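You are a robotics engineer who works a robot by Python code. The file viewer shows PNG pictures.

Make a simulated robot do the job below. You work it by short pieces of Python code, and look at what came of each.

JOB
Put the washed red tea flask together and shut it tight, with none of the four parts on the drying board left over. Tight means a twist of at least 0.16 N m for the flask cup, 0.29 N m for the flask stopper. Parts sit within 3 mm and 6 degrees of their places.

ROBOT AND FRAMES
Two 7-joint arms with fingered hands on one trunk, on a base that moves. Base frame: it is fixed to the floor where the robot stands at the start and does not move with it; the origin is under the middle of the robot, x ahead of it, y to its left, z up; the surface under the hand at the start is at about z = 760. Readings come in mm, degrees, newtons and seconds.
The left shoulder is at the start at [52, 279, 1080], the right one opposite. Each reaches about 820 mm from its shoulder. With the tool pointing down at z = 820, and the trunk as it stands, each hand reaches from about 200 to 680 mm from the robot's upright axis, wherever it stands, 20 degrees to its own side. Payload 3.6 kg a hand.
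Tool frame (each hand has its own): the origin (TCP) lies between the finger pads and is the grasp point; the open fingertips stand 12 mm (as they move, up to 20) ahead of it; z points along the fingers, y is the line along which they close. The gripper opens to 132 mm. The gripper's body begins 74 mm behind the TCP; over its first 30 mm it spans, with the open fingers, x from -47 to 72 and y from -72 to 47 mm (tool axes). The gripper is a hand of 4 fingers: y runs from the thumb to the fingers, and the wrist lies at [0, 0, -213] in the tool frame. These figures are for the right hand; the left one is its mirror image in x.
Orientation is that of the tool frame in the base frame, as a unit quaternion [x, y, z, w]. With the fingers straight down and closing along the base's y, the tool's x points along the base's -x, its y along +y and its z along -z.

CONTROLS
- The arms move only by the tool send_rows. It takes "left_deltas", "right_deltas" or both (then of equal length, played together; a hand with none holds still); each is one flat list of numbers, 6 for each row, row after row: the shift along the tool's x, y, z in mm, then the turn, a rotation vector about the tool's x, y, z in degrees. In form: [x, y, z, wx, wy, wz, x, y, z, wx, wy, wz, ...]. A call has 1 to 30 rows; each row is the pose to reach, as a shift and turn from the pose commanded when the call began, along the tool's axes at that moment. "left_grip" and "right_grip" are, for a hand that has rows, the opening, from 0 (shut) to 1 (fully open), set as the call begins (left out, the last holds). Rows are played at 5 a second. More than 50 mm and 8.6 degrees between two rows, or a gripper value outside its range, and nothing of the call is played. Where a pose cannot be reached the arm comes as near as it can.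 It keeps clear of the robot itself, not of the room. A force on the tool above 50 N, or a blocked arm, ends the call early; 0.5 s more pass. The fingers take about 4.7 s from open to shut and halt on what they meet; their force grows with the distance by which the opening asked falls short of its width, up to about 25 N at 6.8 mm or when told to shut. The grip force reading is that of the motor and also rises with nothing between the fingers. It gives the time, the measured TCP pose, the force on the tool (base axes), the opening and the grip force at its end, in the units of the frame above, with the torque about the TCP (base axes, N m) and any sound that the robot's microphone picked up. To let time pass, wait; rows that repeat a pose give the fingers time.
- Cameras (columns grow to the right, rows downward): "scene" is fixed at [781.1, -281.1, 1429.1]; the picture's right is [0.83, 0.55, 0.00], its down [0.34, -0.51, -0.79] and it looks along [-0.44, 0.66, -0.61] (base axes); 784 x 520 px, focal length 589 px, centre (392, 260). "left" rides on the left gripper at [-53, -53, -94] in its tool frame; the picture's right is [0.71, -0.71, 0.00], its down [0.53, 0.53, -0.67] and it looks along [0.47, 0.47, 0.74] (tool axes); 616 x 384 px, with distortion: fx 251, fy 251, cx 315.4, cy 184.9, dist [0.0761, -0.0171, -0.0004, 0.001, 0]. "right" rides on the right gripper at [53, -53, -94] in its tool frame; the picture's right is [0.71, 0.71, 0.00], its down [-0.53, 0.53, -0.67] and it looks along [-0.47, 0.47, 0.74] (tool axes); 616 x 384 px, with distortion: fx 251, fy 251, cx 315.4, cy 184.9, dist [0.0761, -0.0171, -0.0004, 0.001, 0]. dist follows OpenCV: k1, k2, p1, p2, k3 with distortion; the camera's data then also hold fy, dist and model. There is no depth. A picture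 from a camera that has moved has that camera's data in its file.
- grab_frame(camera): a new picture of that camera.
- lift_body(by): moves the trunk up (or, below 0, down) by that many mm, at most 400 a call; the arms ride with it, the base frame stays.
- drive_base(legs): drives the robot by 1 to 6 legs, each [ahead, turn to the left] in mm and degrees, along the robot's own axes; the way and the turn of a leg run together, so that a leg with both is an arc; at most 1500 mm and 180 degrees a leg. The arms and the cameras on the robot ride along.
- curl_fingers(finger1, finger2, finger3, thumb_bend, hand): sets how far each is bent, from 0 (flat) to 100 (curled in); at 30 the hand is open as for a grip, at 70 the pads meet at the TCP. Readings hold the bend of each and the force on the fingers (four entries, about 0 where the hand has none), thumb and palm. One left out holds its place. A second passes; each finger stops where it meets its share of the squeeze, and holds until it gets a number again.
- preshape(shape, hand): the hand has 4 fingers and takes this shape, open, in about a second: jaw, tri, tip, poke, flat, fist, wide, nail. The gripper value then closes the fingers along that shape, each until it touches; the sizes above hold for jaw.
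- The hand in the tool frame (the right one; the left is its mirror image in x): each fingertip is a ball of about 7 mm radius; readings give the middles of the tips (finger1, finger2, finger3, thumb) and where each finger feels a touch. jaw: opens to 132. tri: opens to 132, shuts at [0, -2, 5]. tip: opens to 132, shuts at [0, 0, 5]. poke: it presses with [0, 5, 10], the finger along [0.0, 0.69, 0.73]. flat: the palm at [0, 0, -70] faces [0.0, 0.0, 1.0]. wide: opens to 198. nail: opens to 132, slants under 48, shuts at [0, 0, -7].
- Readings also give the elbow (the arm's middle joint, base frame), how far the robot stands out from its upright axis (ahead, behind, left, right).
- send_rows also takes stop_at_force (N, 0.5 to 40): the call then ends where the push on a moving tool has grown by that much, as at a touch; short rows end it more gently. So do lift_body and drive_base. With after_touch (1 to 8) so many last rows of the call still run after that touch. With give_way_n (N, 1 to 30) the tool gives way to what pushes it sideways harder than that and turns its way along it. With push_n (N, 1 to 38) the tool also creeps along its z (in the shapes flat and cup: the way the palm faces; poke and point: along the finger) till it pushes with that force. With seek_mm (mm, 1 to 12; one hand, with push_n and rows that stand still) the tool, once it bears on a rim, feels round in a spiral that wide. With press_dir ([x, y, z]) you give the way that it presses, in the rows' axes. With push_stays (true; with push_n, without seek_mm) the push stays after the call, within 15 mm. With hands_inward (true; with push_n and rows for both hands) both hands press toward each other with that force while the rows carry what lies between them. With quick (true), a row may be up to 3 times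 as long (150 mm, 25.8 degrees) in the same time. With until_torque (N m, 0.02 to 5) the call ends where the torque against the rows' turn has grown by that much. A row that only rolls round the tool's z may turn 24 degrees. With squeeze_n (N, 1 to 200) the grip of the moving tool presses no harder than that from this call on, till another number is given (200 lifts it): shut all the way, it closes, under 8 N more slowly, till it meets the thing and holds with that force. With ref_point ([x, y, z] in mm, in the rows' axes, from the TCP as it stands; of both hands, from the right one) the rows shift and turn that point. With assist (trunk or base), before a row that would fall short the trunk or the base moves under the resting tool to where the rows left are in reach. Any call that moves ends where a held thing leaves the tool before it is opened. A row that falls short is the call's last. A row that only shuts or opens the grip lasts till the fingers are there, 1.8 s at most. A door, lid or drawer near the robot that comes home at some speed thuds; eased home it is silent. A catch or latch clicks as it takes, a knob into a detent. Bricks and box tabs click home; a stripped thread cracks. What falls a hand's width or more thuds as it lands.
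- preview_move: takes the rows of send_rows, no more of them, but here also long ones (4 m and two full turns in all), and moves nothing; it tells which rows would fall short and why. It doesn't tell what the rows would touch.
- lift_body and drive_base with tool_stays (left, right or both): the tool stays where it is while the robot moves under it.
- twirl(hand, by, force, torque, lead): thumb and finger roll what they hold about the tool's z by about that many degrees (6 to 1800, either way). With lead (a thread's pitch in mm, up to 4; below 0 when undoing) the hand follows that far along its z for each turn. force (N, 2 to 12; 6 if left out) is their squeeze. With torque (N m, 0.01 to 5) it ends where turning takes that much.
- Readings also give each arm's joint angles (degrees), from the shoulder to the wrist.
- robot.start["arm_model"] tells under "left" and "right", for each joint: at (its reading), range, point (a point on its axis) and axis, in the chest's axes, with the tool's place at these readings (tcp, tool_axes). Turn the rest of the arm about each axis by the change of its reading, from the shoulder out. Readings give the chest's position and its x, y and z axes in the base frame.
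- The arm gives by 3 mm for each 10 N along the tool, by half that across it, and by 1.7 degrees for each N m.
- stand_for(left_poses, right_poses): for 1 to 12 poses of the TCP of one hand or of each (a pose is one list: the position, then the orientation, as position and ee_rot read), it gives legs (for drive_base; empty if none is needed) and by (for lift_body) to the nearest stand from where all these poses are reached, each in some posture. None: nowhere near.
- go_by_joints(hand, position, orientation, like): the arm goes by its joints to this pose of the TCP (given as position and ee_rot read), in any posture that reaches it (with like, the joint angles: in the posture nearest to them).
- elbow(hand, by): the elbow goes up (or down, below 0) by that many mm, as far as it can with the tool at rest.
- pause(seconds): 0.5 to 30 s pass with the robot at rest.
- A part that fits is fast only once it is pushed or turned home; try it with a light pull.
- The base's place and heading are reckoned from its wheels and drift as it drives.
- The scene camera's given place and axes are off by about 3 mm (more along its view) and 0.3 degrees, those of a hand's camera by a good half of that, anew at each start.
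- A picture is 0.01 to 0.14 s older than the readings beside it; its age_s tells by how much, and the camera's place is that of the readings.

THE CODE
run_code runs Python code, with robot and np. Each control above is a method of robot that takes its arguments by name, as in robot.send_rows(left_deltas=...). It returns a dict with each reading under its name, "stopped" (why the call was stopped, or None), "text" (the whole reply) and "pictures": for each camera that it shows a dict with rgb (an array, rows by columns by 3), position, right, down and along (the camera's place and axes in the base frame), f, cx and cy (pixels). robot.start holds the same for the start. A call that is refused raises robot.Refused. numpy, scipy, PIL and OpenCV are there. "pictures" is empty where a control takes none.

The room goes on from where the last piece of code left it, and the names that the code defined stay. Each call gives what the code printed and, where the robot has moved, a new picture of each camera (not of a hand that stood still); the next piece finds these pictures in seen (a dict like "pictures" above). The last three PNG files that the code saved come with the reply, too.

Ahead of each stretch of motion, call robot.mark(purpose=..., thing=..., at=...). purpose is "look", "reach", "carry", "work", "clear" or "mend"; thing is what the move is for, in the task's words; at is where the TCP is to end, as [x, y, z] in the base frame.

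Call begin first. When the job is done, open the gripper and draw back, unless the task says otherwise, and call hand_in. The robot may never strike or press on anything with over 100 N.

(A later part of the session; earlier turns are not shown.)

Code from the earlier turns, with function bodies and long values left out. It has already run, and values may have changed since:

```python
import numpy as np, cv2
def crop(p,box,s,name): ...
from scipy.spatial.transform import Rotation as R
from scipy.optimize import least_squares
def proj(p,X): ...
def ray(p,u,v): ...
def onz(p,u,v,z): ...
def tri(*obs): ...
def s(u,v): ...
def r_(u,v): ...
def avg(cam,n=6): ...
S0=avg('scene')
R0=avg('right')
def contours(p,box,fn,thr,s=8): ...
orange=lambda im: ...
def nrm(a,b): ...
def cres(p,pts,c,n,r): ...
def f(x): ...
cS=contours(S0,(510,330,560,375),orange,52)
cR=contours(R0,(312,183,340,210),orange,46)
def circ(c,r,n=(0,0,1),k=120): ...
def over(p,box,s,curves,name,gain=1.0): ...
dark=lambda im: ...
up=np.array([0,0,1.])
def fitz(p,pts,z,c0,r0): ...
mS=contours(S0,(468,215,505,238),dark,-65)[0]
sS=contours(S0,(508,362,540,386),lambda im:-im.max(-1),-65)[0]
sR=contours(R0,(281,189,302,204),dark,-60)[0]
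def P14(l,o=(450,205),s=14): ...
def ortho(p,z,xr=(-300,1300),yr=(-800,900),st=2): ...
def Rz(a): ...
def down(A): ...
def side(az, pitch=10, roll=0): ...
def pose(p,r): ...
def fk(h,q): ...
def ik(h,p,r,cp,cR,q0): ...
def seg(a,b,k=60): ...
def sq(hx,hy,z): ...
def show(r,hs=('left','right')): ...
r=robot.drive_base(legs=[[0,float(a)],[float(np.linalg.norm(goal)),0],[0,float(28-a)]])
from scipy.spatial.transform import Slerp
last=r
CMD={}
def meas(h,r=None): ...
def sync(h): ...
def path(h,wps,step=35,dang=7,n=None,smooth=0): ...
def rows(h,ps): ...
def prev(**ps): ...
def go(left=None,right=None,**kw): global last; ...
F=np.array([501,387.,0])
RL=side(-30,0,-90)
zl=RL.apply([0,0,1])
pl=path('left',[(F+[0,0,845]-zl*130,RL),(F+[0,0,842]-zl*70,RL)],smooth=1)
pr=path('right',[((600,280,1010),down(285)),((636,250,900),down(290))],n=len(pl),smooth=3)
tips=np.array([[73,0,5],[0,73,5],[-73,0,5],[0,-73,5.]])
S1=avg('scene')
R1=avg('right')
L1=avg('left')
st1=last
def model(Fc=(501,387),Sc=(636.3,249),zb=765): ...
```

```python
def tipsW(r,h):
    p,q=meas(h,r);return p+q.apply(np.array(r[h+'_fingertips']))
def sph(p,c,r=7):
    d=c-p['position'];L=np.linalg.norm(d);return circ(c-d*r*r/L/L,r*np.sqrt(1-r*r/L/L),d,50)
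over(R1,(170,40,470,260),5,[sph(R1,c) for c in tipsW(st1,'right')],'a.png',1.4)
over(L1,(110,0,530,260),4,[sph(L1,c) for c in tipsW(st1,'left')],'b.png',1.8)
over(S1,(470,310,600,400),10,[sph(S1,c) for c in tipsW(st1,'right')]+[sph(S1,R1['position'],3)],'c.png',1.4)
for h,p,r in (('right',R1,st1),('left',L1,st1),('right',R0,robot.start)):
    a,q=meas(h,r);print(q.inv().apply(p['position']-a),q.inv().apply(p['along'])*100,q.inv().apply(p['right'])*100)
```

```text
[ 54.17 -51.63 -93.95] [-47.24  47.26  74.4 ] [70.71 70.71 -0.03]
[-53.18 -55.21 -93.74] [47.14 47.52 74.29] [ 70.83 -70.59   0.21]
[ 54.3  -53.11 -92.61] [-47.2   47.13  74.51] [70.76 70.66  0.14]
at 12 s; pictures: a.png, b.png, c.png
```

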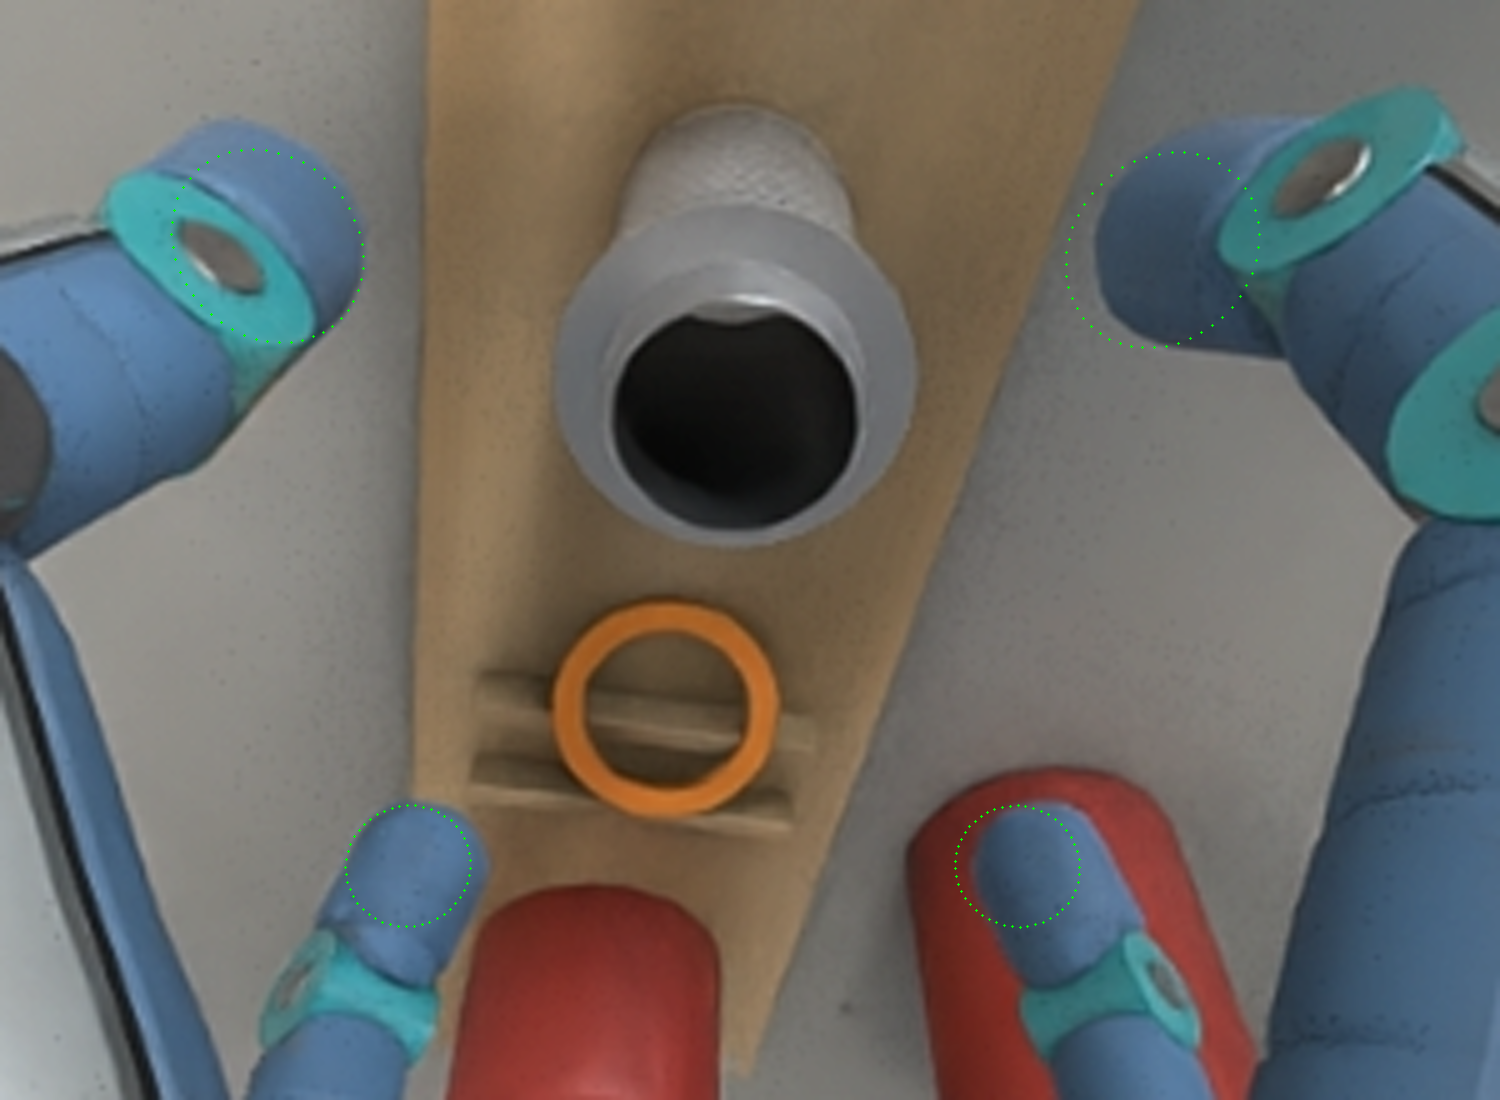

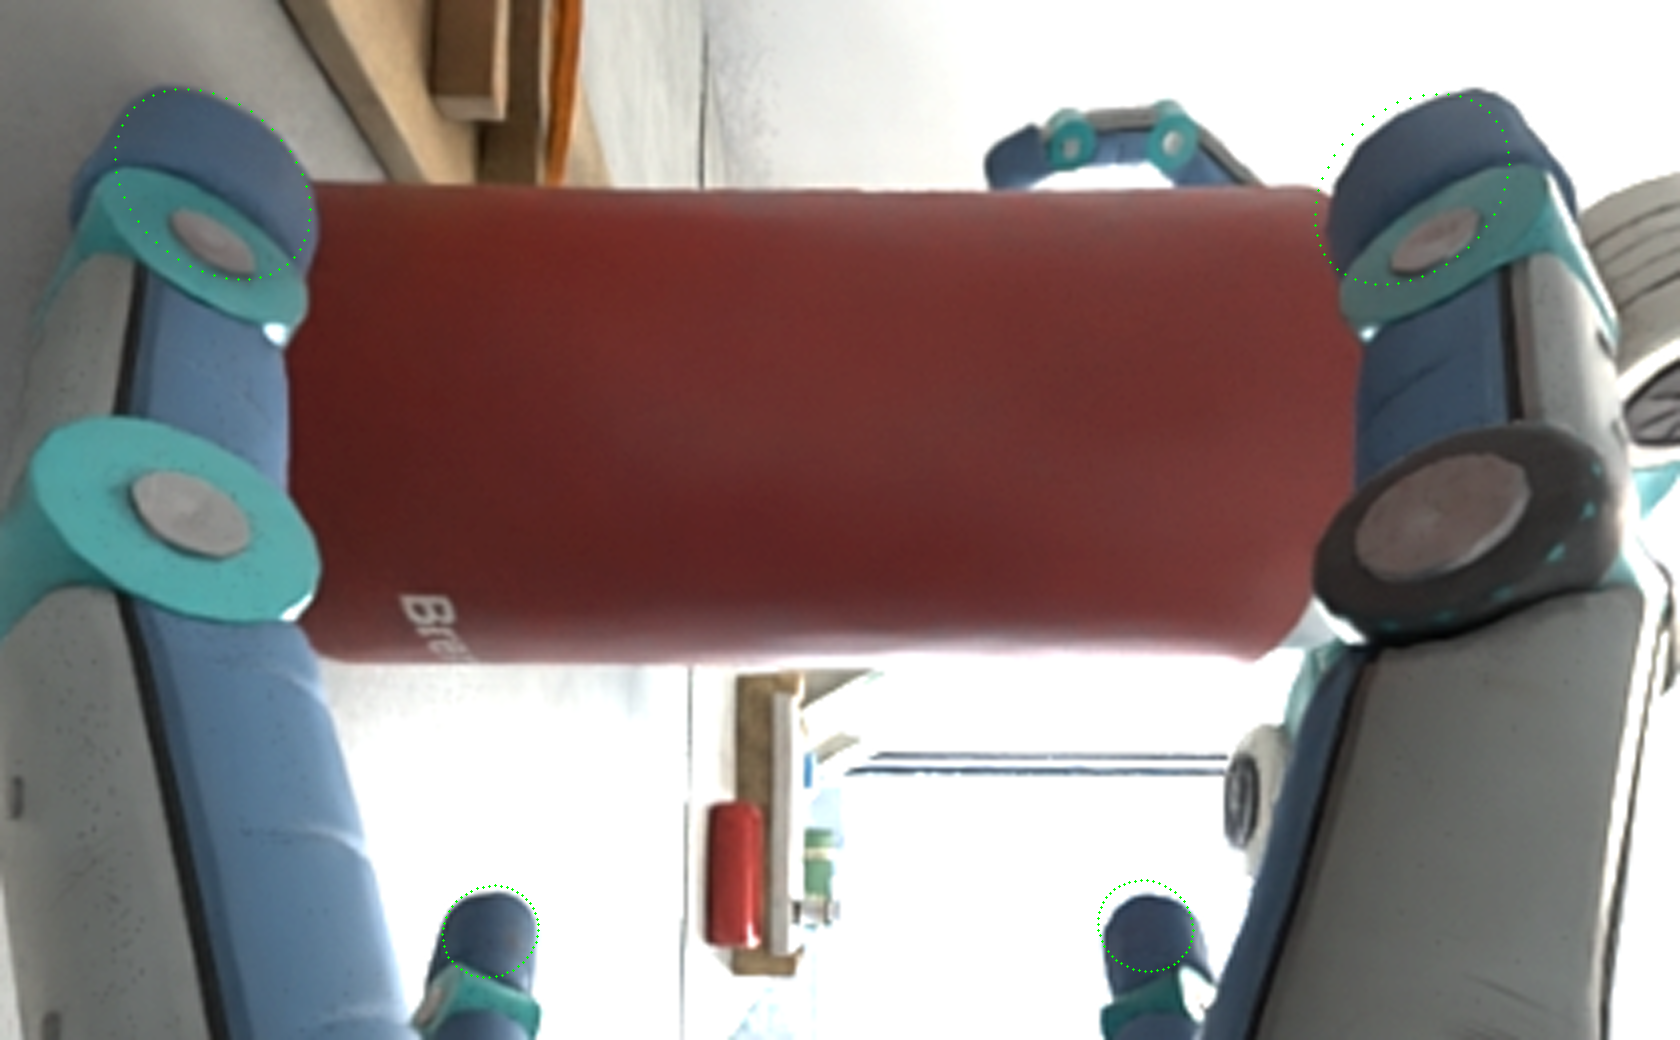

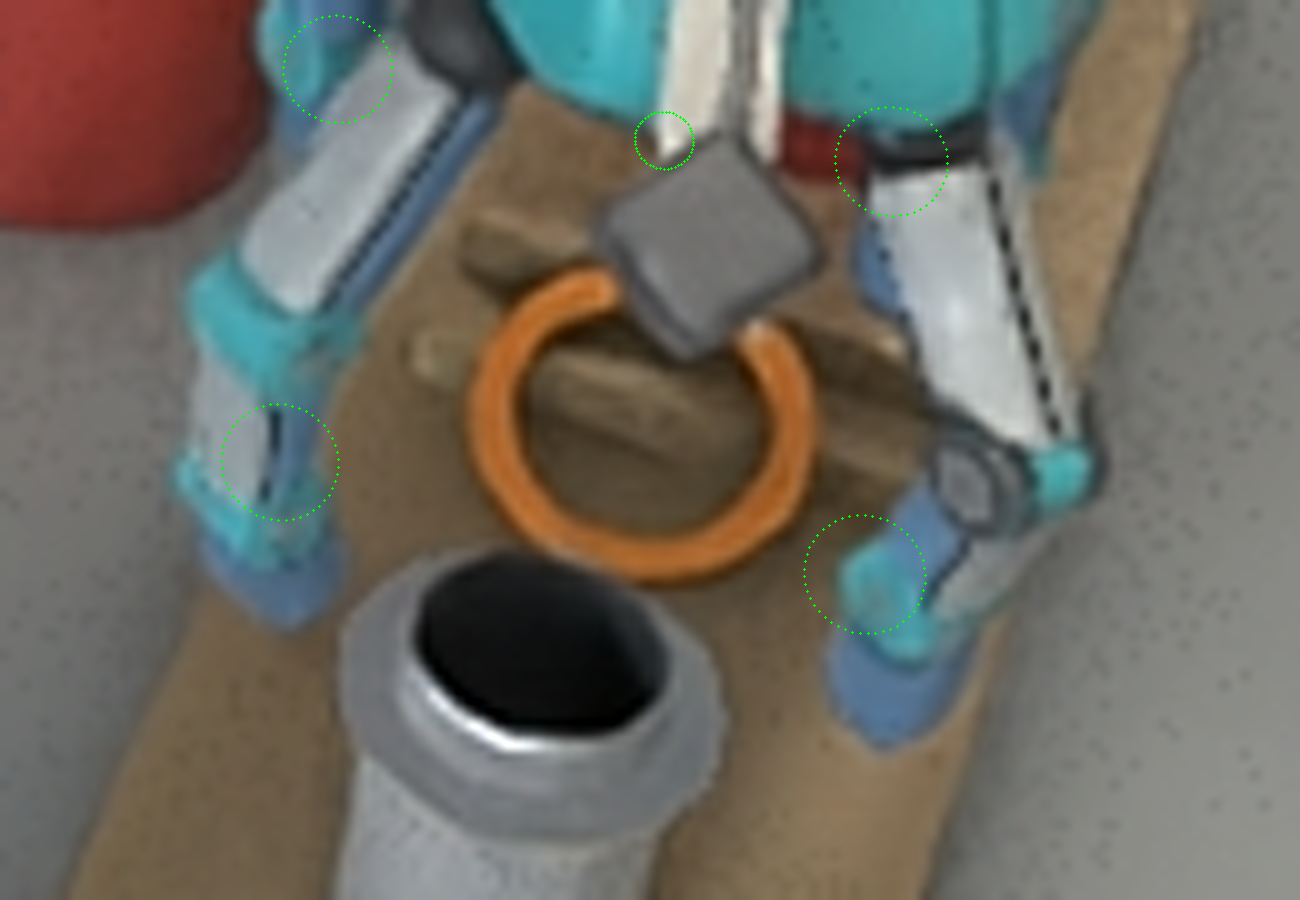

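```python
def px(l,o,s):return np.array([(o[0]+(u+.5)/s-.5,o[1]+(v+.5)/s-.5) for u,v in l])
def camM(p):return np.stack([p['right'],p['down'],p['along']],1)
def adj(p,d):   # correction in the camera's own axes
    M=camM(p);q=dict(p);q['position']=p['position']+M@d[:3];M=M@R.from_rotvec(d[3:6],degrees=True).as_matrix()
    q['right'],q['down'],q['along']=M.T;return q
def drp(X,d):return Rz(d[2]).apply(np.array(X)-[600,300,0])+[600+d[0],300+d[1],0]
def drift(p,d):
    q=dict(p);q['position']=drp(p['position'],d)
    for k in ('right','down','along'):q[k]=Rz(d[2]).apply(p[k])
    return q
def rays(p,pts):
    pts=np.array(pts,float)
    if 'dist' in p:
        K=np.array([[p['f'],0,p['cx']],[0,p['fy'],p['cy']],[0,0,1.]]);xy=cv2.undistortPoints(pts[:,None,:].copy(),K,np.array(p['dist'],float))[:,0]
    else: xy=(pts-[p['cx'],p['cy']])/p['f']
    d=np.c_[xy,np.ones(len(xy))]@camM(p).T;return d/np.linalg.norm(d,axis=1)[:,None]
def eC(p,pts,c,r,n=up):  # pixel-like distance to a circle
    c=np.array(c,float);D=rays(p,pts);t=((c-p['position'])@n)/(D@n);v=p['position']+D*t[:,None]-c
    e=np.linalg.norm(v,axis=1);u=v/e[:,None];m=np.cross(np.cross(n,u),D);m/=np.linalg.norm(m,axis=1)[:,None]
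    return (e-r)*np.abs((m*u).sum(1))/t*p['f']
def eS(p,pts,c,r=7):
    v=np.array(c)-p['position'];return (np.linalg.norm(np.cross(rays(p,pts),v),axis=1)-r)/np.linalg.norm(v)*p['f']
def eL(p,pts,c,r,n=up):
    v=np.array(c,float)-p['position'];m=np.cross(rays(p,pts),n);m/=np.linalg.norm(m,axis=1)[:,None];return (np.abs(m@v)-r)/np.linalg.norm(v)*p['f']
def solve(fn,x0,**kw):
    ks=list(x0);sz=[np.size(x0[k]) for k in ks];ix=np.r_[0,np.cumsum(sz)]
    un=lambda x:{k:(x[ix[i]:ix[i+1]] if sz[i]>1 else x[ix[i]]) for i,k in enumerate(ks)}
    o=least_squares(lambda x:np.concatenate([np.atleast_1d(e) for e in fn(un(x))]),np.concatenate([np.atleast_1d(np.array(x0[k],float)) for k in ks]),loss='soft_l1',**kw)
    sd=np.sqrt(np.diag(np.linalg.pinv(o.jac.T@o.jac)));return un(o.x),un(sd),o
A4=lambda l:px(l,(430,200),4);B10=lambda l:px(l,(490,320),10);C8=lambda l:px(l,(255,50),8);D4=lambda l:px(l,(230,0),4);E5=lambda l:px(l,(170,40),5);G4=lambda l:px(l,(110,0),4);H5=lambda l:px(l,(200,100),5)
s1=contours(R1,(288,97,346,150),dark,-48)[0];s1=s1[s1[:,1]>107][::40]
c1=contours(R1,(276,156,330,207),orange,46)
T0=np.vstack([tipsW(robot.start,'right'),tipsW(robot.start,'left')]);print(proj(S0,T0)*2)
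TR=tipsW(st1,'right');TL=tipsW(st1,'left')
def res1(x):
    S_=drift(adj(S0,x['s']),x['d']);r0=drift(adj(R0,x['r']),x['d']);r1=adj(R1,x['r']);l1=adj(L1,x['l'])
    Sx,Fx,Cx,Px=x['S'],x['F'],x['C'],x['P'];zb=x['zb'];n=nrm(*x['n'])
    e=[x['s']/[2.5,2.5,5,.25,.25,.25],x['r']/[1.5,1.5,2.5,.15,.15,.15],x['l']/[1.5,1.5,2.5,.15,.15,.15],x['d']/[20,20,2]]
    e+=[.6*a for a in [eS(r1,E5([(1097,250),(1110,305),(1150,340),(1110,190)]),TR[0]),eS(r1,E5([(975,870),(990,825),(1030,803),(1065,806)]),TR[1]),eS(r1,E5([(385,812),(420,802),(465,818),(487,865)]),TR[2]),eS(r1,E5([(362,240),(350,190),(345,305)]),TR[3]),
        eS(l1,G4([(170,88),(230,100),(290,150),(318,220)]),TL[0]),eS(l1,G4([(450,910),(480,893),(515,897),(537,930)]),TL[1]),eS(l1,G4([(1105,935),(1120,905),(1155,895),(1190,910)]),TL[2]),eS(l1,G4([(1328,230),(1350,160),(1400,112),(1470,90)]),TL[3])]]
    e+=[eS(S_,px([(250,612),(290,629),(325,612),(343,575)],(470,310),10),TR[0]),eS(S_,px([(830,680),(848,728),(888,750),(930,728)],(470,310),10),TR[3])]
    T=drp(T0,x['d'])
    for pts in ([(280,380),(297,390),(315,380)],[(523,362),(538,368),(552,356)],[(672,284),(681,289),(690,283)],[(819,273),(828,277),(836,271)]):
        q=px(pts,(0,0),2);i=np.argmin(np.linalg.norm(proj(S0,T0)-q.mean(0),axis=1));e.append(.6*eS(S_,q,T[i]))
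    e+=[eC(S_,sS[::40],(*Sx,x['zs']),x['rs']),eC(r0,sR[::20],(*Sx,x['zs']),x['rs']),eC(r1,s1,(*Sx,x['zs']),x['rs'])]
    e+=[eC(S_,B10([(140,570),(155,640),(230,715),(330,745),(420,742),(490,700),(523,620),(500,540),(165,500),(210,465)]),(*Sx,x['zf']),x['rf']),
        eC(r1,C8([(207,520),(228,400),(310,300),(400,255),(500,245),(620,268),(720,340),(775,440),(787,530),(760,650),(670,750),(580,787),(490,796),(380,775),(280,705),(222,610)]),(*Sx,x['zf']),x['rf'])]
    e+=[eC(S_,B10([(128,880),(170,945),(230,985),(300,997),(370,980),(420,920)]),(*Sx,zb),x['rb']),eC(r1,C8([(340,180),(390,120),(450,92),(510,87),(570,100),(630,145),(665,200)]),(*Sx,zb),x['rb'])]
    e+=[eC(S_,cS[0][::60],x['G'],x['ro'],n),eC(S_,cS[1][::50],x['G'],x['ri'],n),eC(r0,cR[0][::50],x['G'],x['ro'],n),eC(r0,cR[1][::40],x['G'],x['ri'],n),eC(r1,c1[0][::70],x['G'],x['ro'],n),eC(r1,c1[1][::60],x['G'],x['ri'],n)]
    e+=[eC(S_,A4([(423,325),(450,295),(500,283),(560,295),(595,322),(606,350),(580,382),(520,392),(470,380),(435,355)]),(*Cx,x['zc']),x['rc']-.7),eC(S_,A4([(402,440),(420,478),(460,504),(505,512),(550,503),(578,478)]),(*Cx,zb),x['rc']),
        eC(r1,D4([(112,1085),(140,1120),(190,1142),(240,1147),(300,1133),(332,1105)]),(*Cx,x['zc']),x['rc']-.7),eC(r1,D4([(145,912),(180,880),(235,868),(290,880),(328,910)]),(*Cx,zb),x['rc']),eC(r0,H5([(728,645),(750,670),(785,678),(820,672)]),(*Cx,x['zc']),x['rc']-.7)]
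    e+=[eC(S_,A4([(210,965),(225,925),(260,905),(305,900),(360,918),(392,950),(403,995),(385,1030),(345,1053),(295,1053),(250,1035),(218,1000)]),(*Px,x['zp']),x['rp']-.3),eC(S_,A4([(208,1030),(225,1075),(265,1104),(310,1113),(360,1102),(392,1068)]),(*Px,zb),x['rp']),
        eC(r0,H5([(245,355),(265,392),(310,405),(350,392),(372,360)]),(*Px,x['zp']),x['rp']-.3),eC(r0,H5([(265,287),(310,269),(355,283)]),(*Px,zb),x['rp']),eC(r1,D4([(280,5),(330,42),(400,60),(470,43),(520,5)]),(*Px,x['zp']),x['rp']-.3)]
    e+=[eC(S_,mS[::40],(*Fx,x['zm']),x['rm']),eC(r0,H5([(858,672),(872,695),(905,701),(872,648),(915,637)]),(*Fx,x['zm']),x['rm']),
        eC(S_,A4([(97,470),(115,505),(150,526),(190,532),(230,524),(262,498)]),(*Fx,x['zt']),x['rF']-1),eC(r1,D4([(490,842),(530,797),(600,775),(660,785),(695,815)]),(*Fx,x['zt']),x['rF']-1),eC(r0,H5([(778,370),(800,340),(845,327),(890,335)]),(*Fx,x['zt']),x['rF']-1),
        eL(l1,G4([(400,184),(650,188),(900,192),(1150,188),(400,662),(650,664),(900,663),(1150,659)]),(*Fx,840),x['rF']),eL(r1,D4([(492,900),(510,1030),(530,1180)]),(*Fx,820),x['rF']),
        eL(S_,A4([(117,220),(108,330),(98,440),(308,240),(290,350),(272,470)]),(*Fx,830),x['rF']),eL(r0,H5([(780,430),(800,550),(925,400),(962,530)]),(*Fx,830),x['rF'])]
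    return e
x0=dict(s=np.zeros(6),r=np.zeros(6),l=np.zeros(6),d=[-8,9,0],S=[628,259],F=[490,393],C=[592,470],P=[646,178],zb=767,zt=760,n=[0,-.45],zs=835,rs=16.3,zf=825,rf=25.5,rb=20,G=[607,362,778],ro=25.5,ri=18.5,zc=826,rc=35.5,zp=794,rp=29.5,zm=940,rm=20.5,rF=35)
X,SD,o=solve(res1,x0)
for k in X:print(k,np.round(X[k],2),np.round(SD[k],2))
print([round(float(np.sqrt(np.mean(np.square(e)))),2) for e in res1(X)])
```

```text
[[319.57 262.04]
 [524.17 244.96]
 [528.89 341.47]
 [292.36 364.06]
 [823.52 258.33]
 [793.09 198.83]
 [660.42 210.75]
 [677.31 270.2 ]]
s [-1.2  -3.53 -0.14  0.12 -0.08 -0.06] [2.   1.91 2.48 0.15 0.15 0.15]
r [-1.13  0.2   2.17 -0.1  -0.04  0.03] [0.45 0.48 0.96 0.12 0.11 0.13]
l [-0.7  -0.85  1.31  0.05 -0.   -0.02] [0.48 0.5  0.73 0.16 0.14 0.13]
d [-4.27  9.18  0.65] [1.34 1.1  0.23]
S [629.44 258.22] [0.47 0.87]
F [492.98 393.14] [0.84 1.18]
C [594.33 469.18] [0.91 2.21]
P [649.23 177.17] [0.69 0.76]
zb 771.45 1.75
zt 764.23 1.99
n [ 0.04 -0.42] [0.06 0.07]
zs 840.93 1.44
rs 16.4 0.21
zf 831.62 1.58
rf 25.55 0.28
rb 19.47 0.6
G [608.88 359.47 783.14] [0.65 1.65 1.99]
ro 24.91 0.41
ri 19.01 0.38
zc 832.29 1.81
rc 35.23 0.64
zp 800.52 1.74
rp 29.6 0.36
zm 946.2 1.25
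rm 20.65 0.55
rF 35.59 0.31
[0.66, 0.56, 0.4, 0.35, 0.63, 0.54, 0.66, 0.49, 0.4, 0.41, 0.59, 0.28, 0.38, 0.78, 0.3, 0.45, 0.19, 0.16, 0.44, 0.21, 0.16, 0.33, 0.44, 0.29, 0.23, 0.39, 0.3, 0.53, 0.76, 0.29, 0.42, 0.49, 0.33, 0.31, 0.31, 0.16, 0.54, 0.53, 0.47, 0.26, 0.38, 0.26, 0.33, 0.14, 0.16, 0.42, 0.46, 0.24, 0.41, 0.37]
at 12 s; pictures: none, as the robot has not moved
```

```python
X1=X
CAL={'right':X['r'].copy(),'left':X['l'].copy()}
MNT={}
for h,p in (('right',R1),('left',L1)):
    a,q=meas(h,st1);c=adj(p,CAL[h]);Rc=R.from_matrix(camM(c));MNT[h]=(Rc.inv().apply(a-c['position']),Rc.inv()*q)
def tcp(h,p):
    c=adj(p,CAL[h]);Rc=R.from_matrix(camM(c));return c['position']+Rc.apply(MNT[h][0]),Rc*MNT[h][1]
def SC(p):return drift(adj(p,X1['s']),X1['d'])
sync('left');sync('right')
F=np.r_[X['F'],0]
tl=F+[0,0,840]-zl*1.5;tr=np.r_[X['S'],851.5]
robot.mark(purpose='reach',thing='red tea flask (left hand) and tea strainer (right hand)',at=[float(v) for v in tr])
pl=path('left',[(tl-zl*35,RL),(tl,RL)],n=8)
pr=path('right',[(tr+[0,0,20],down(290)),(tr,down(290))],n=8)
go(left=pl,right=pr,right_grip=48/132)
S2=avg('scene');R2=avg('right');L2=avg('left');st2=last
print(tcp('right',R2)[0],tcp('left',L2)[0],CMD['right'][0],CMD['left'][0]);print(last['right_fingertips'])
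def model(x):
    return [circ((*x['F'],z),x['rF']) for z in (x['zt'],800,880)]+[circ((*x['F'],x['zm']),24.7),circ((*x['S'],x['zs']),x['rs']),circ((*x['S'],x['zf']),x['rf']),circ((*x['S'],x['zb']),x['rb']),circ(x['G'],x['ro'],nrm(*x['n'])),circ((*x['P'],x['zp']),x['rp']),circ((*x['C'],x['zc']),x['rc']),circ((*x['C'],x['zb']),x['rc'])]
over(adj(R2,CAL['right']),(200,40,430,300),5,model(X),'a.png',1.4)
over(adj(L2,CAL['left']),(0,0,616,384),3,model(X),'b.png',1.4)
```

```text
t 14.6 stopped: None
  left {'position': [494.2, 392.7, 843.0], 'ee_rot': [0.561, -0.431, 0.7, -0.096], 'force': [-0.4, -0.1, -1.5], 'torque': [0.01, 0.0, -0.04], 'opening': 131.7, 'grip_force': 0.1, 'finger forces': [0.0, 0.0, 0.0, 0.0, 0.0, 0.1], 'joint angles': [22.6, 10.2, -41.2, 101.8, -137.3, 18.8, 23.8]}
  right {'position': [631.8, 258.0, 854.6], 'ee_rot': [-0.538, 0.843, 0.0, 0.0], 'force': [0.6, 0.6, 0.5], 'torque': [0.0, 0.01, 0.04], 'opening': 49.0, 'grip_force': 0.0, 'finger forces': [0.0, 0.0, 0.1, 0.0, 0.1, 0.1], 'joint angles': [81.7, 60.0, -75.7, 92.1, 92.8, -83.5, -77.6]}
  err left [ 2.52 -1.19  3.  ] [ 0.33 -0.11  0.27]
  err right [ 2.36 -0.22  3.1 ] [0.   0.   0.09]
[631.51 257.88 853.8 ] [492.39 391.1  841.02] [629.44 258.22 851.5 ] [491.68 393.89 840.  ]
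[[29.8, 0.1, 4.9], [0.0, 31.0, 5.1], [-31.0, 0.2, 5.1], [-0.2, -30.9, 5.3]]
at 15 s; pictures: scene, right, left, a.png, b.png
```

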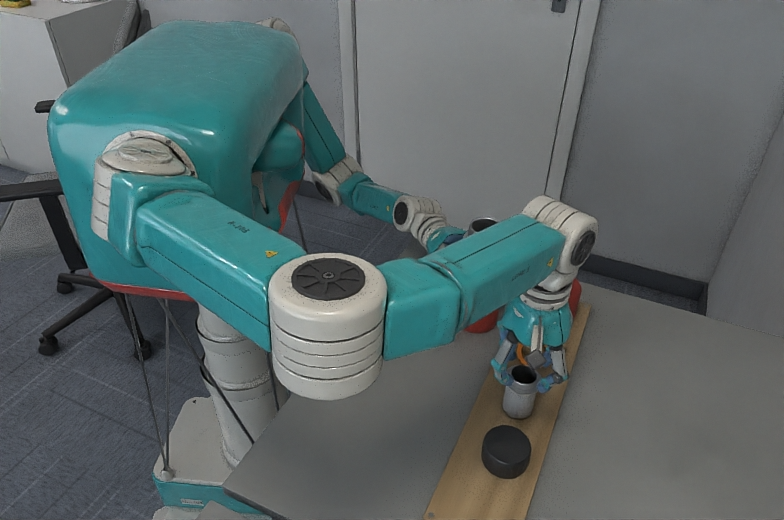

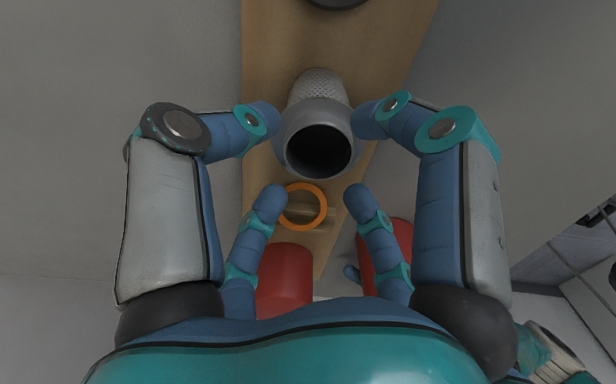

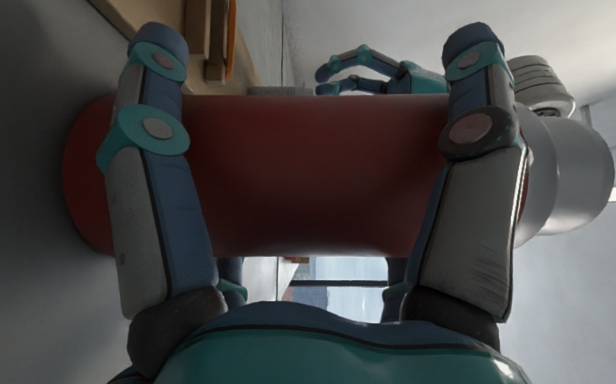

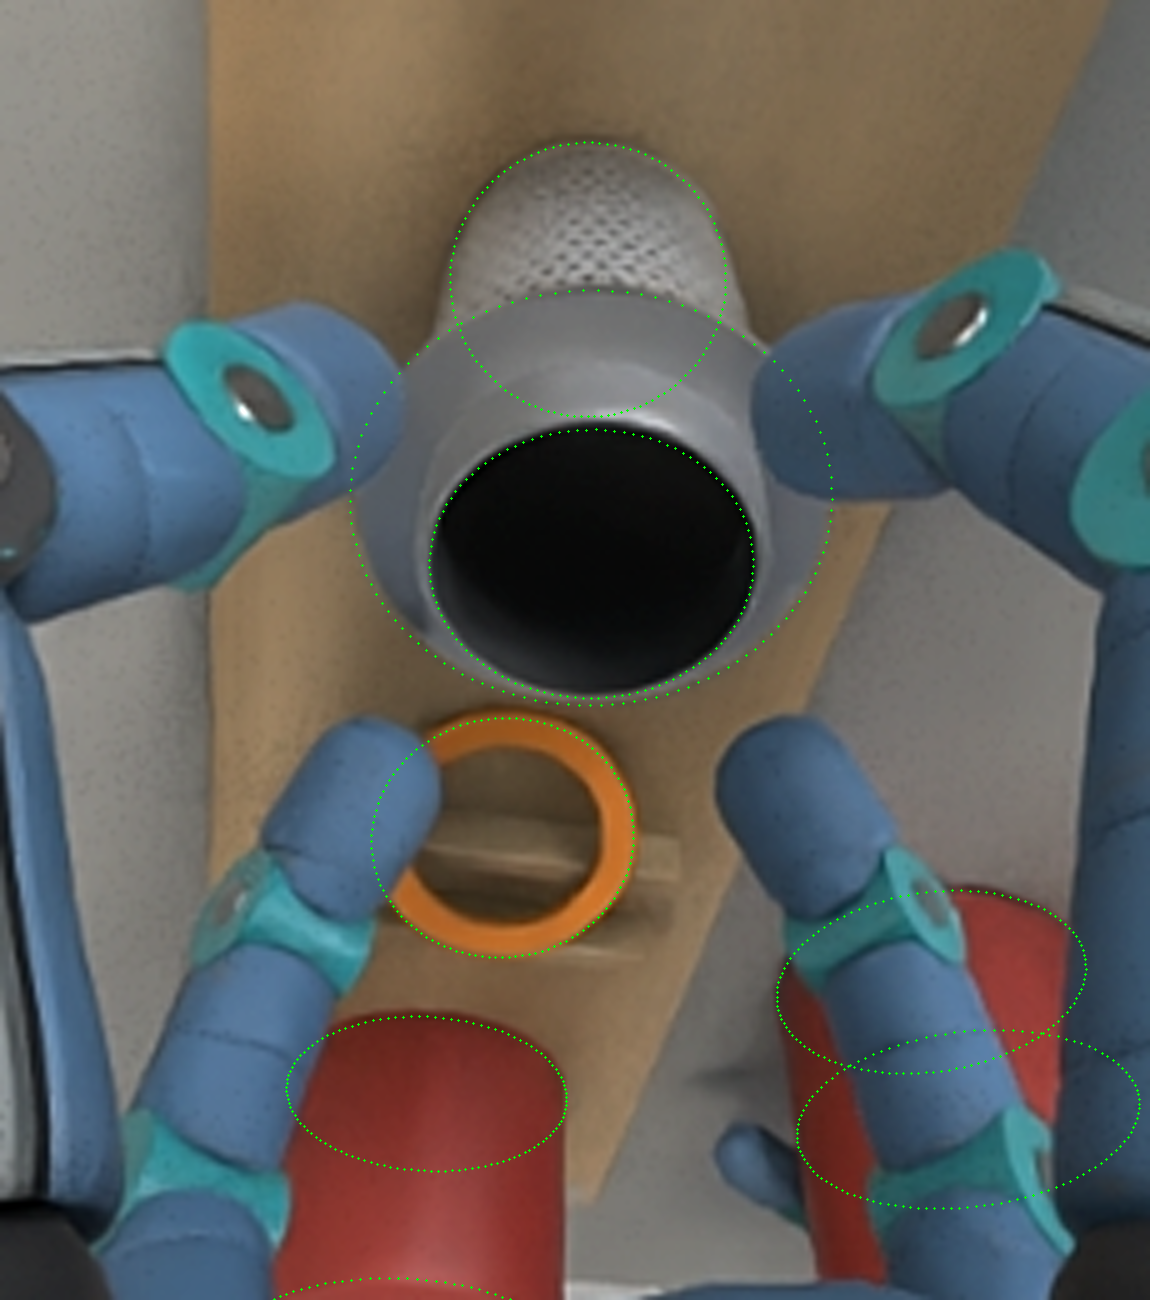

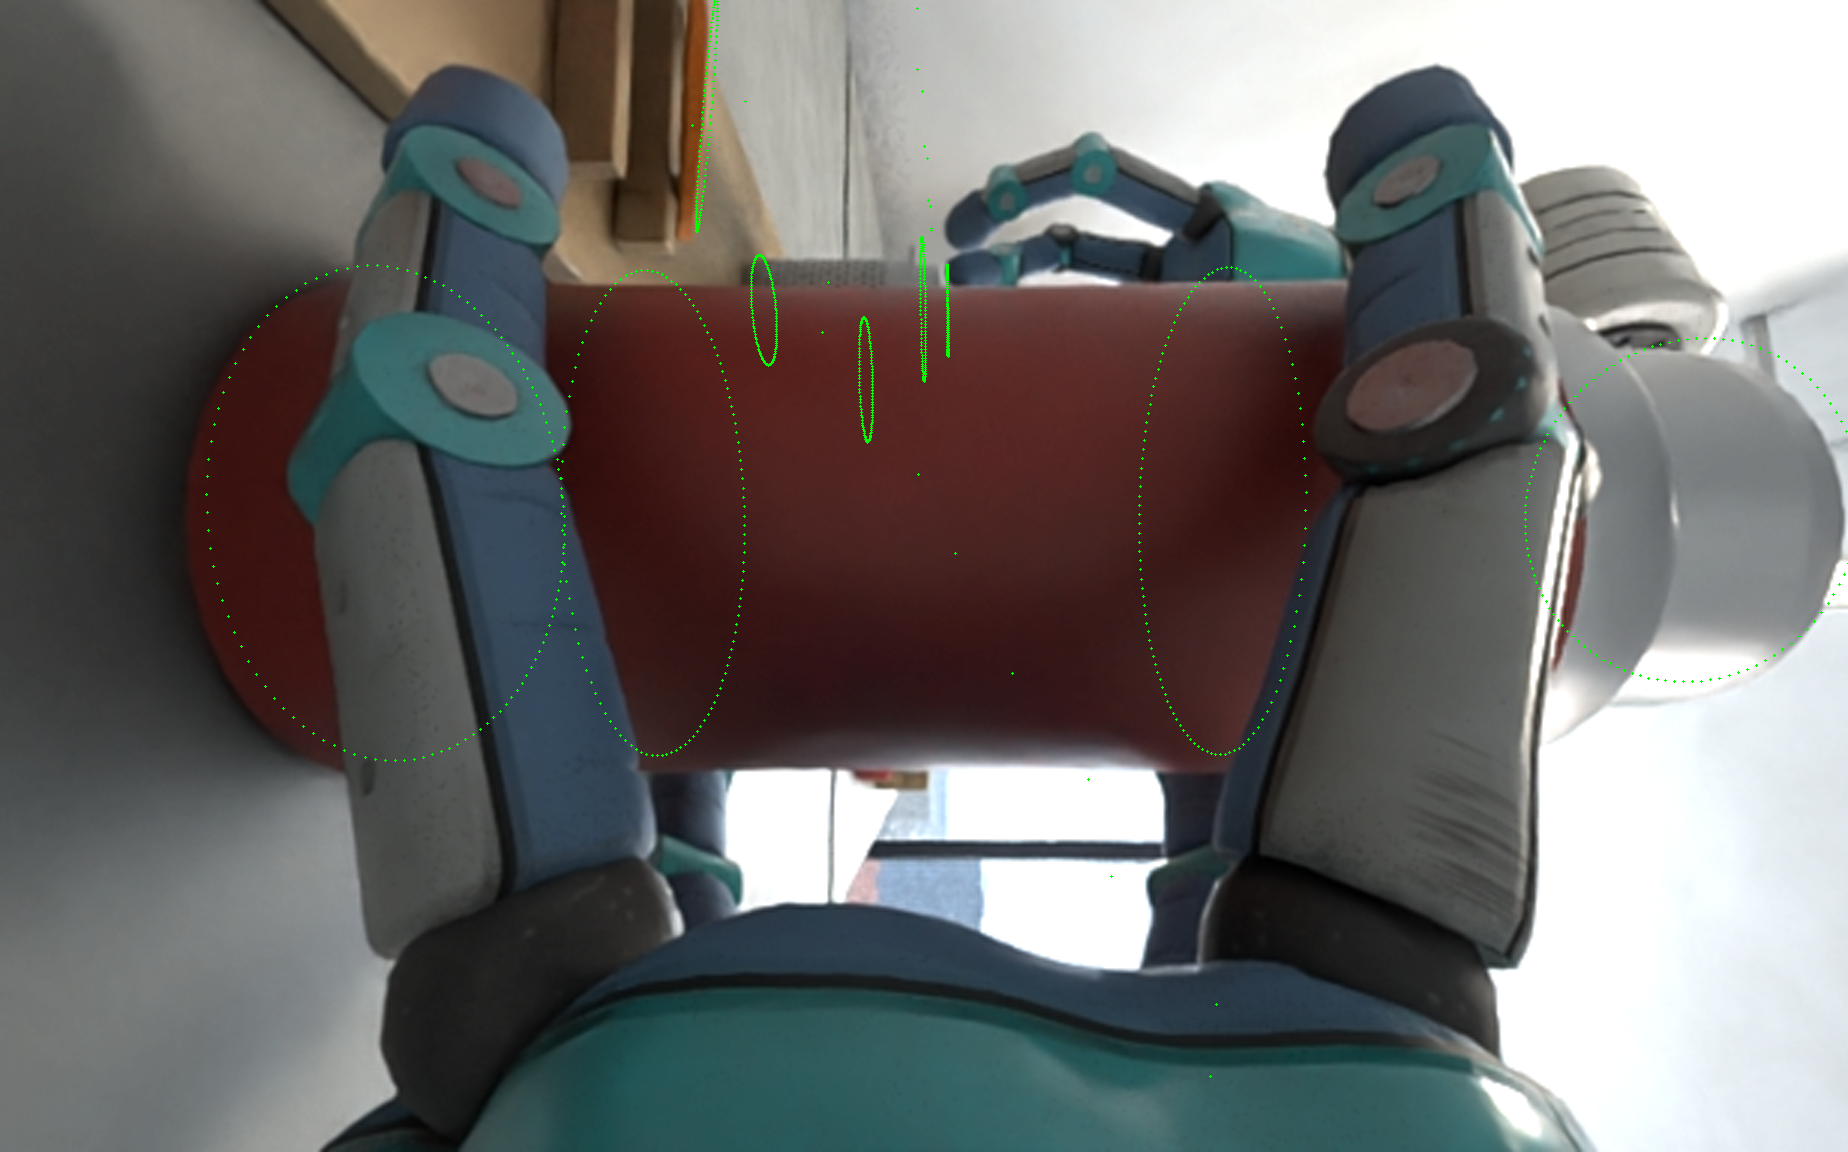

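```python
l2=adj(L2,CAL['left']);r2=adj(R2,CAL['right'])
pts=px([(600,284),(800,287),(1000,288),(1300,282),(700,771),(900,770),(1100,771),(1200,772)],(0,0),3)
x,sd,o=solve(lambda x:[eL(l2,pts,(*x['F'],840),35.5)],dict(F=[493,393]));print(x,o.fun)
a,q=tcp('left',L2);lat=np.cross(up,zl);d=np.r_[x['F'],a[2]]-a;print('flask along, lateral(left)',d@zl,d@lat)
s2=contours(R2,(282,120,355,183),dark,-45)[0][::30]
def f(x):return [eC(r2,s2,x['c'],16.4),eC(r2,px([(460,322),(520,297),(590,289),(660,296),(730,325),(832,520),(815,590),(770,645),(700,685),(600,704),(500,690),(420,640),(365,565)],(200,40),5),x['c']-[0,0,x['h']],25.55)]
x,sd,o=solve(f,dict(c=[629,258,841],h=9));print(x,sd,o.fun.std(),x['c']-tcp('right',R2)[0])
over(r2,(200,40,430,300),5,[sph(r2,tcp('right',R2)[0]+tcp('right',R2)[1].apply(t),6.8) for t in last['right_fingertips']]+[sph(r2,a+q.apply(last['left_fingertips'][1]),6.8)],'a.png',1.4)
over(L2,(160,0,400,120),7,[],'b.png',1.6)
print(seen['right']['position'],R2['position'],last['pictures'].get('right',{}).get('position'))
```

```text
{'F': array([490.56, 393.09])} [ 0.42  0.11 -0.32 -0.19 -0.29 -0.06  0.15  0.19]
flask along, lateral(left) -2.581765335552491 0.8014985592087815
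{'c': array([629.4 , 257.49, 840.97]), 'h': np.float64(8.346181262187718)} {'c': array([0.15, 0.29, 0.47]), 'h': np.float64(0.41954542210023577)} 0.24838705936878272 [ -2.12  -0.39 -12.83]
[655.6 187.1 947.8] [655.6 187.1 947.8] None
at 15 s; pictures: a.png, b.png
```

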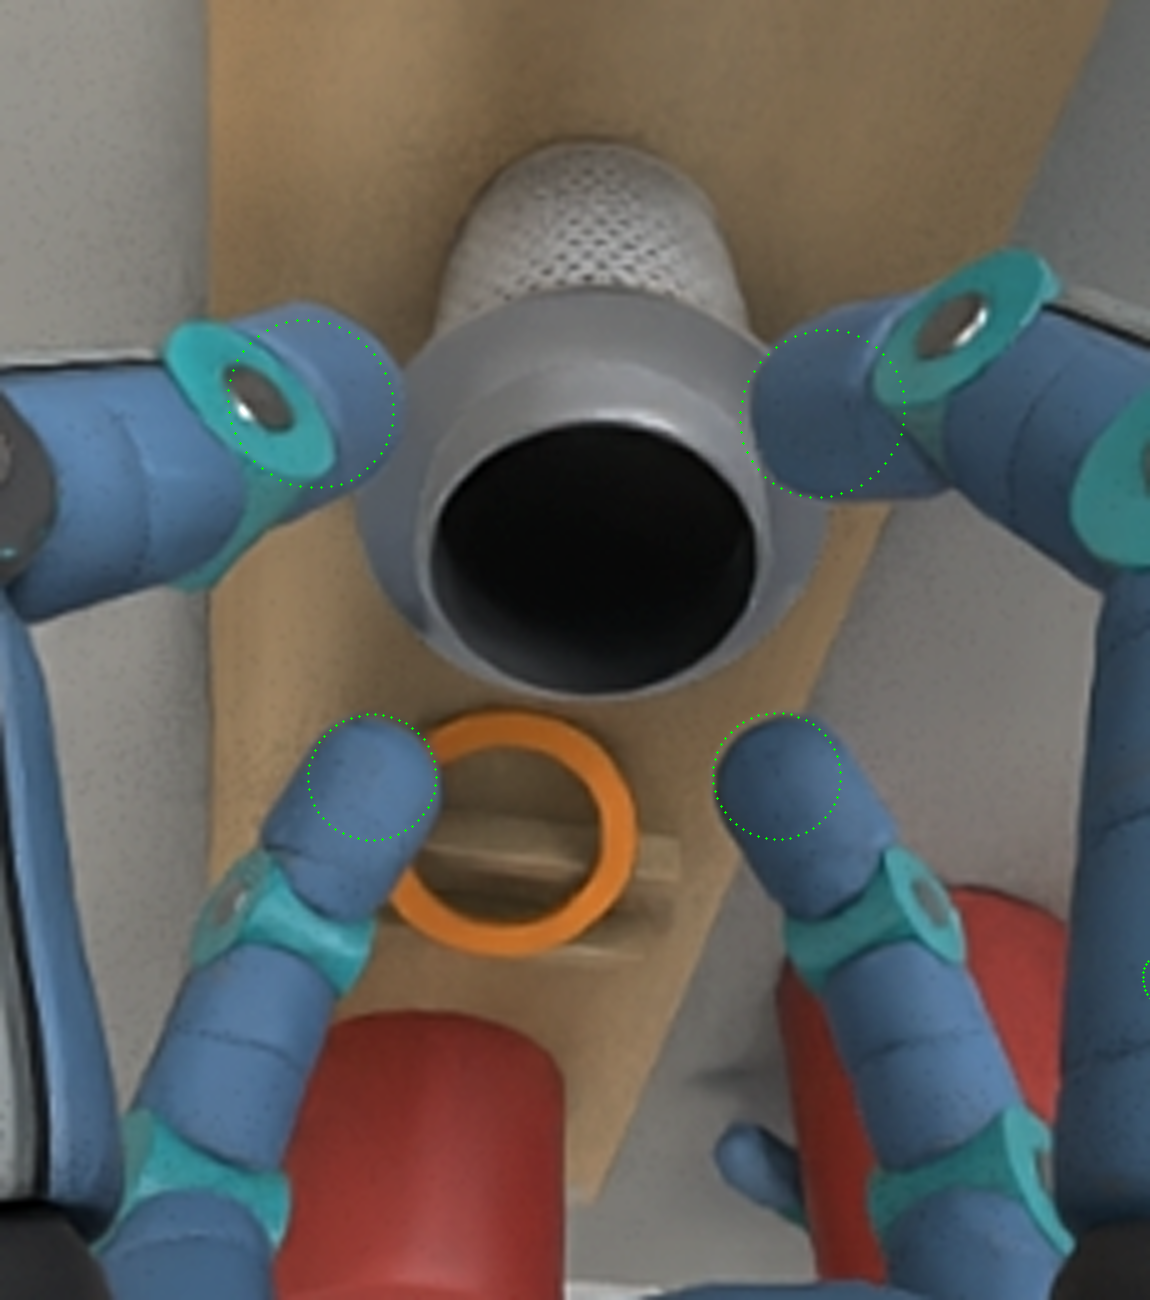

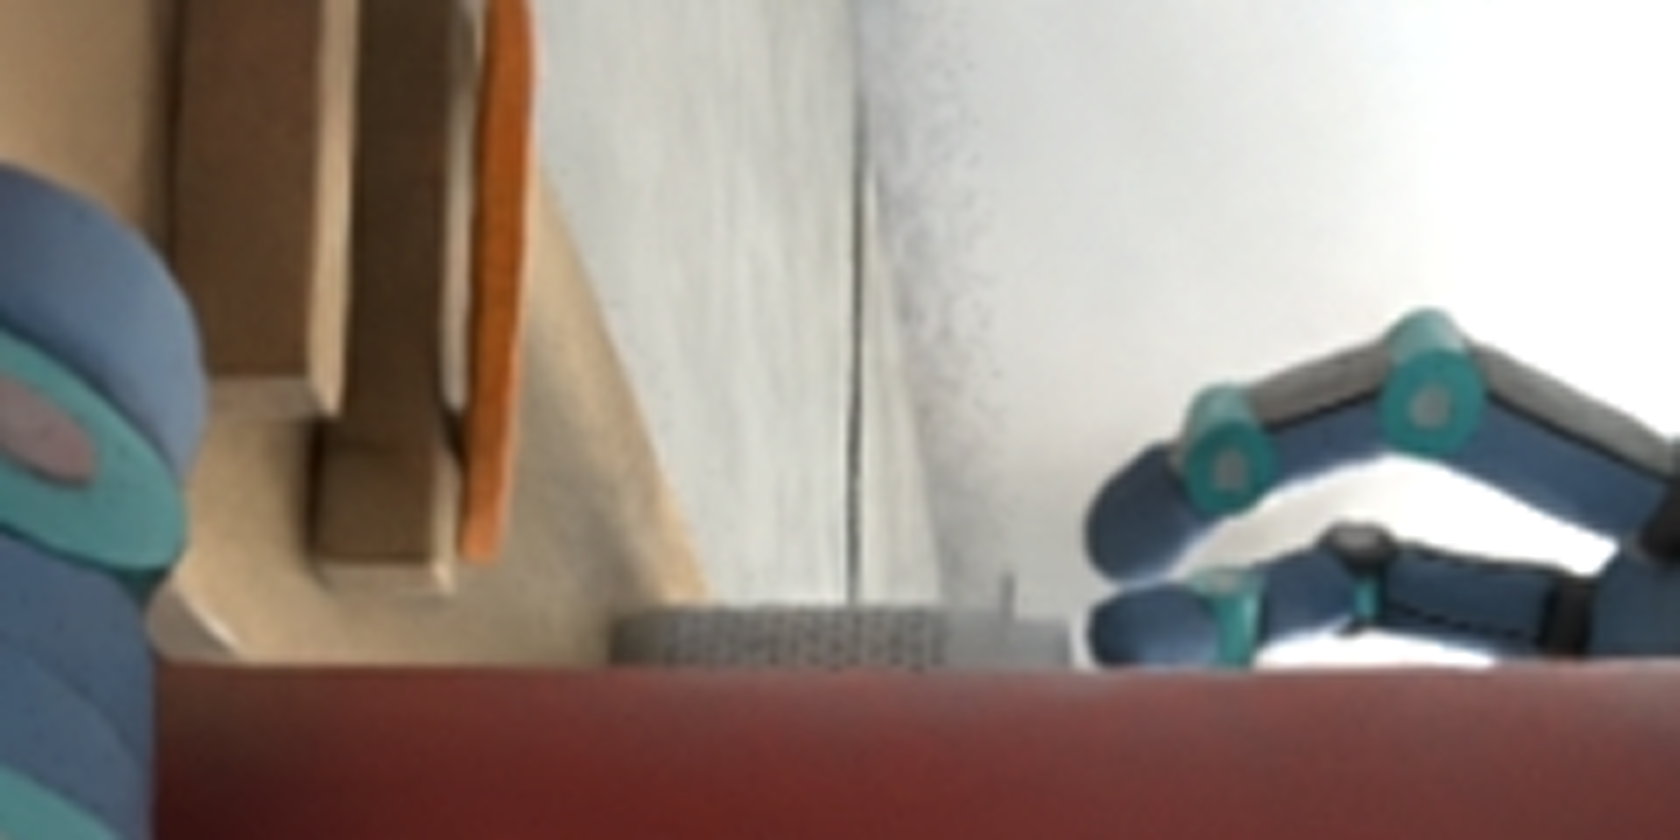

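```python
def rel(h,d,n,rot=None):
    p,q=CMD[h];return path(h,[(p+np.array(d,float),rot or q)],n=n)
def hold(h,n):return [CMD[h]]*n
CMD['right']=(tcp('right',R2)[0],CMD['right'][1]);CMD['left']=(tcp('left',L2)[0],CMD['left'][1])
robot.mark(purpose='reach',thing='red tea flask (left hand) and tea strainer (right hand)',at=[629.4,257.5,843.3])
go(left=rel('left',-3.2*zl+0.8*lat,5),right=rel('right',[-2.0,-0.4,-10.5],5))
go(left=hold('left',6),left_grip=0.0,squeeze_n=22)
print(last['text'])
S3=avg('scene');R3=avg('right');L3=avg('left')
over(L3,(240,20,400,120),9,[],'b.png',1.6)
```

```text
t 16.1 stopped: None
  left {'position': [491.5, 395.6, 839.9], 'ee_rot': [0.561, -0.431, 0.7, -0.097], 'force': [-0.4, -0.6, -0.1], 'torque': [-0.02, -0.01, -0.02], 'opening': 131.7, 'grip_force': 0.1, 'finger forces': [0.1, 0.0, 0.0, 0.0, 0.0, 0.0], 'joint angles': [22.3, 10.9, -41.3, 102.3, -136.9, 18.5, 23.7]}
  right {'position': [629.4, 255.8, 842.2], 'ee_rot': [-0.538, 0.843, 0.0, 0.0], 'force': [-0.3, 0.3, -0.8], 'torque': [0.02, -0.01, -0.01], 'opening': 49.0, 'grip_force': 0.2, 'finger forces': [0.0, 0.0, 0.1, 0.1, 0.1, 0.0], 'joint angles': [80.4, 59.9, -76.0, 92.4, 91.8, -82.3, -77.4]}
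  err left [ 1.48  2.2  -1.12] [ 0.4  -0.16  0.36]
  err right [-0.11 -1.68 -1.1 ] [0.   0.   0.09]
t 18.8 stopped: None
  left {'position': [491.7, 395.4, 840.0], 'ee_rot': [0.56, -0.43, 0.702, -0.097], 'force': [-0.2, 0.3, 0.7], 'torque': [-0.05, -0.13, -0.02], 'opening': 96.8, 'grip_force': 22.0, 'finger forces': [20.6, 20.3, 20.5, 0.1, 19.9, 0.0], 'joint angles': [22.4, 11.0, -41.4, 102.2, -136.7, 18.1, 23.6]}
  err left [ 1.68  2.   -1.02] [ 0.23 -0.38  0.35]
clock: 18.8
left_position: [491.7, 395.4, 840.0]
left_ee_rot: [0.56, -0.43, 0.702, -0.097]
left_force: [-0.2, 0.3, 0.7]
left_mean force: [0.29, -0.27, -0.21]
left_torque: [-0.05, -0.13, -0.02]
left_opening: 96.8
left_grip_force: 22.0
left_shape: jaw
left_bend: [41.0, 41.0, 42.0, 42.0]
left_finger forces: [20.6, 20.3, 20.5, 0.1, 19.9, 0.0]
left_fingertips: [[-55.2, -0.4, 6.0], [0.1, 54.5, 5.5], [54.5, 0.4, 5.7], [0.6, -56.0, 6.2]]
left_touch: [[-53.1, 2.1, 4.5], [-2.2, 52.3, 5.7], [50.9, -1.5, 6.1], [2.6, -54.0, 5.1]]
left_joint angles: [22.4, 11.0, -41.4, 102.2, -136.7, 18.1, 23.6]
left_elbow: [41.3, 602.6, 785.0]
right_position: [629.5, 255.7, 842.2]
right_ee_rot: [-0.538, 0.843, 0.0, 0.0]
right_force: [-0.6, -0.4, 0.7]
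right_mean force: [0.12, -0.02, -0.12]
right_torque: [0.0, -0.03, 0.0]
right_opening: 49.0
right_grip_force: 0.0
right_shape: jaw
right_bend: [56.0, 56.0, 56.0, 55.0]
right_finger forces: [0.0, 0.0, 0.0, 0.0, 0.1, 0.0]
right_fingertips: [[29.8, 0.1, 4.9], [0.0, 31.0, 5.1], [-31.0, 0.2, 5.1], [-0.2, -30.9, 5.3]]
right_joint angles: [80.4, 59.9, -76.0, 92.4, 91.8, -82.3, -77.4]
right_elbow: [537.9, -16.9, 1093.5]
left joints allow a turn about the tool's z of: [230.0, -80.0]
trunk travel left (down, up): [-348.0, 328.0]
robot x, y, heading: [51.0, 249.9, 28.8]
stands out: [567.0, 260.0, 378.0, 541.0]
chest position: [63.1, 256.7, 1071.5]
chest axes: [[0.8748, 0.4802, -0.0646], [-0.4812, 0.8766, 0.0001], [0.0567, 0.031, 0.9979]]
at 19 s; pictures: scene, right, left, b.png
```

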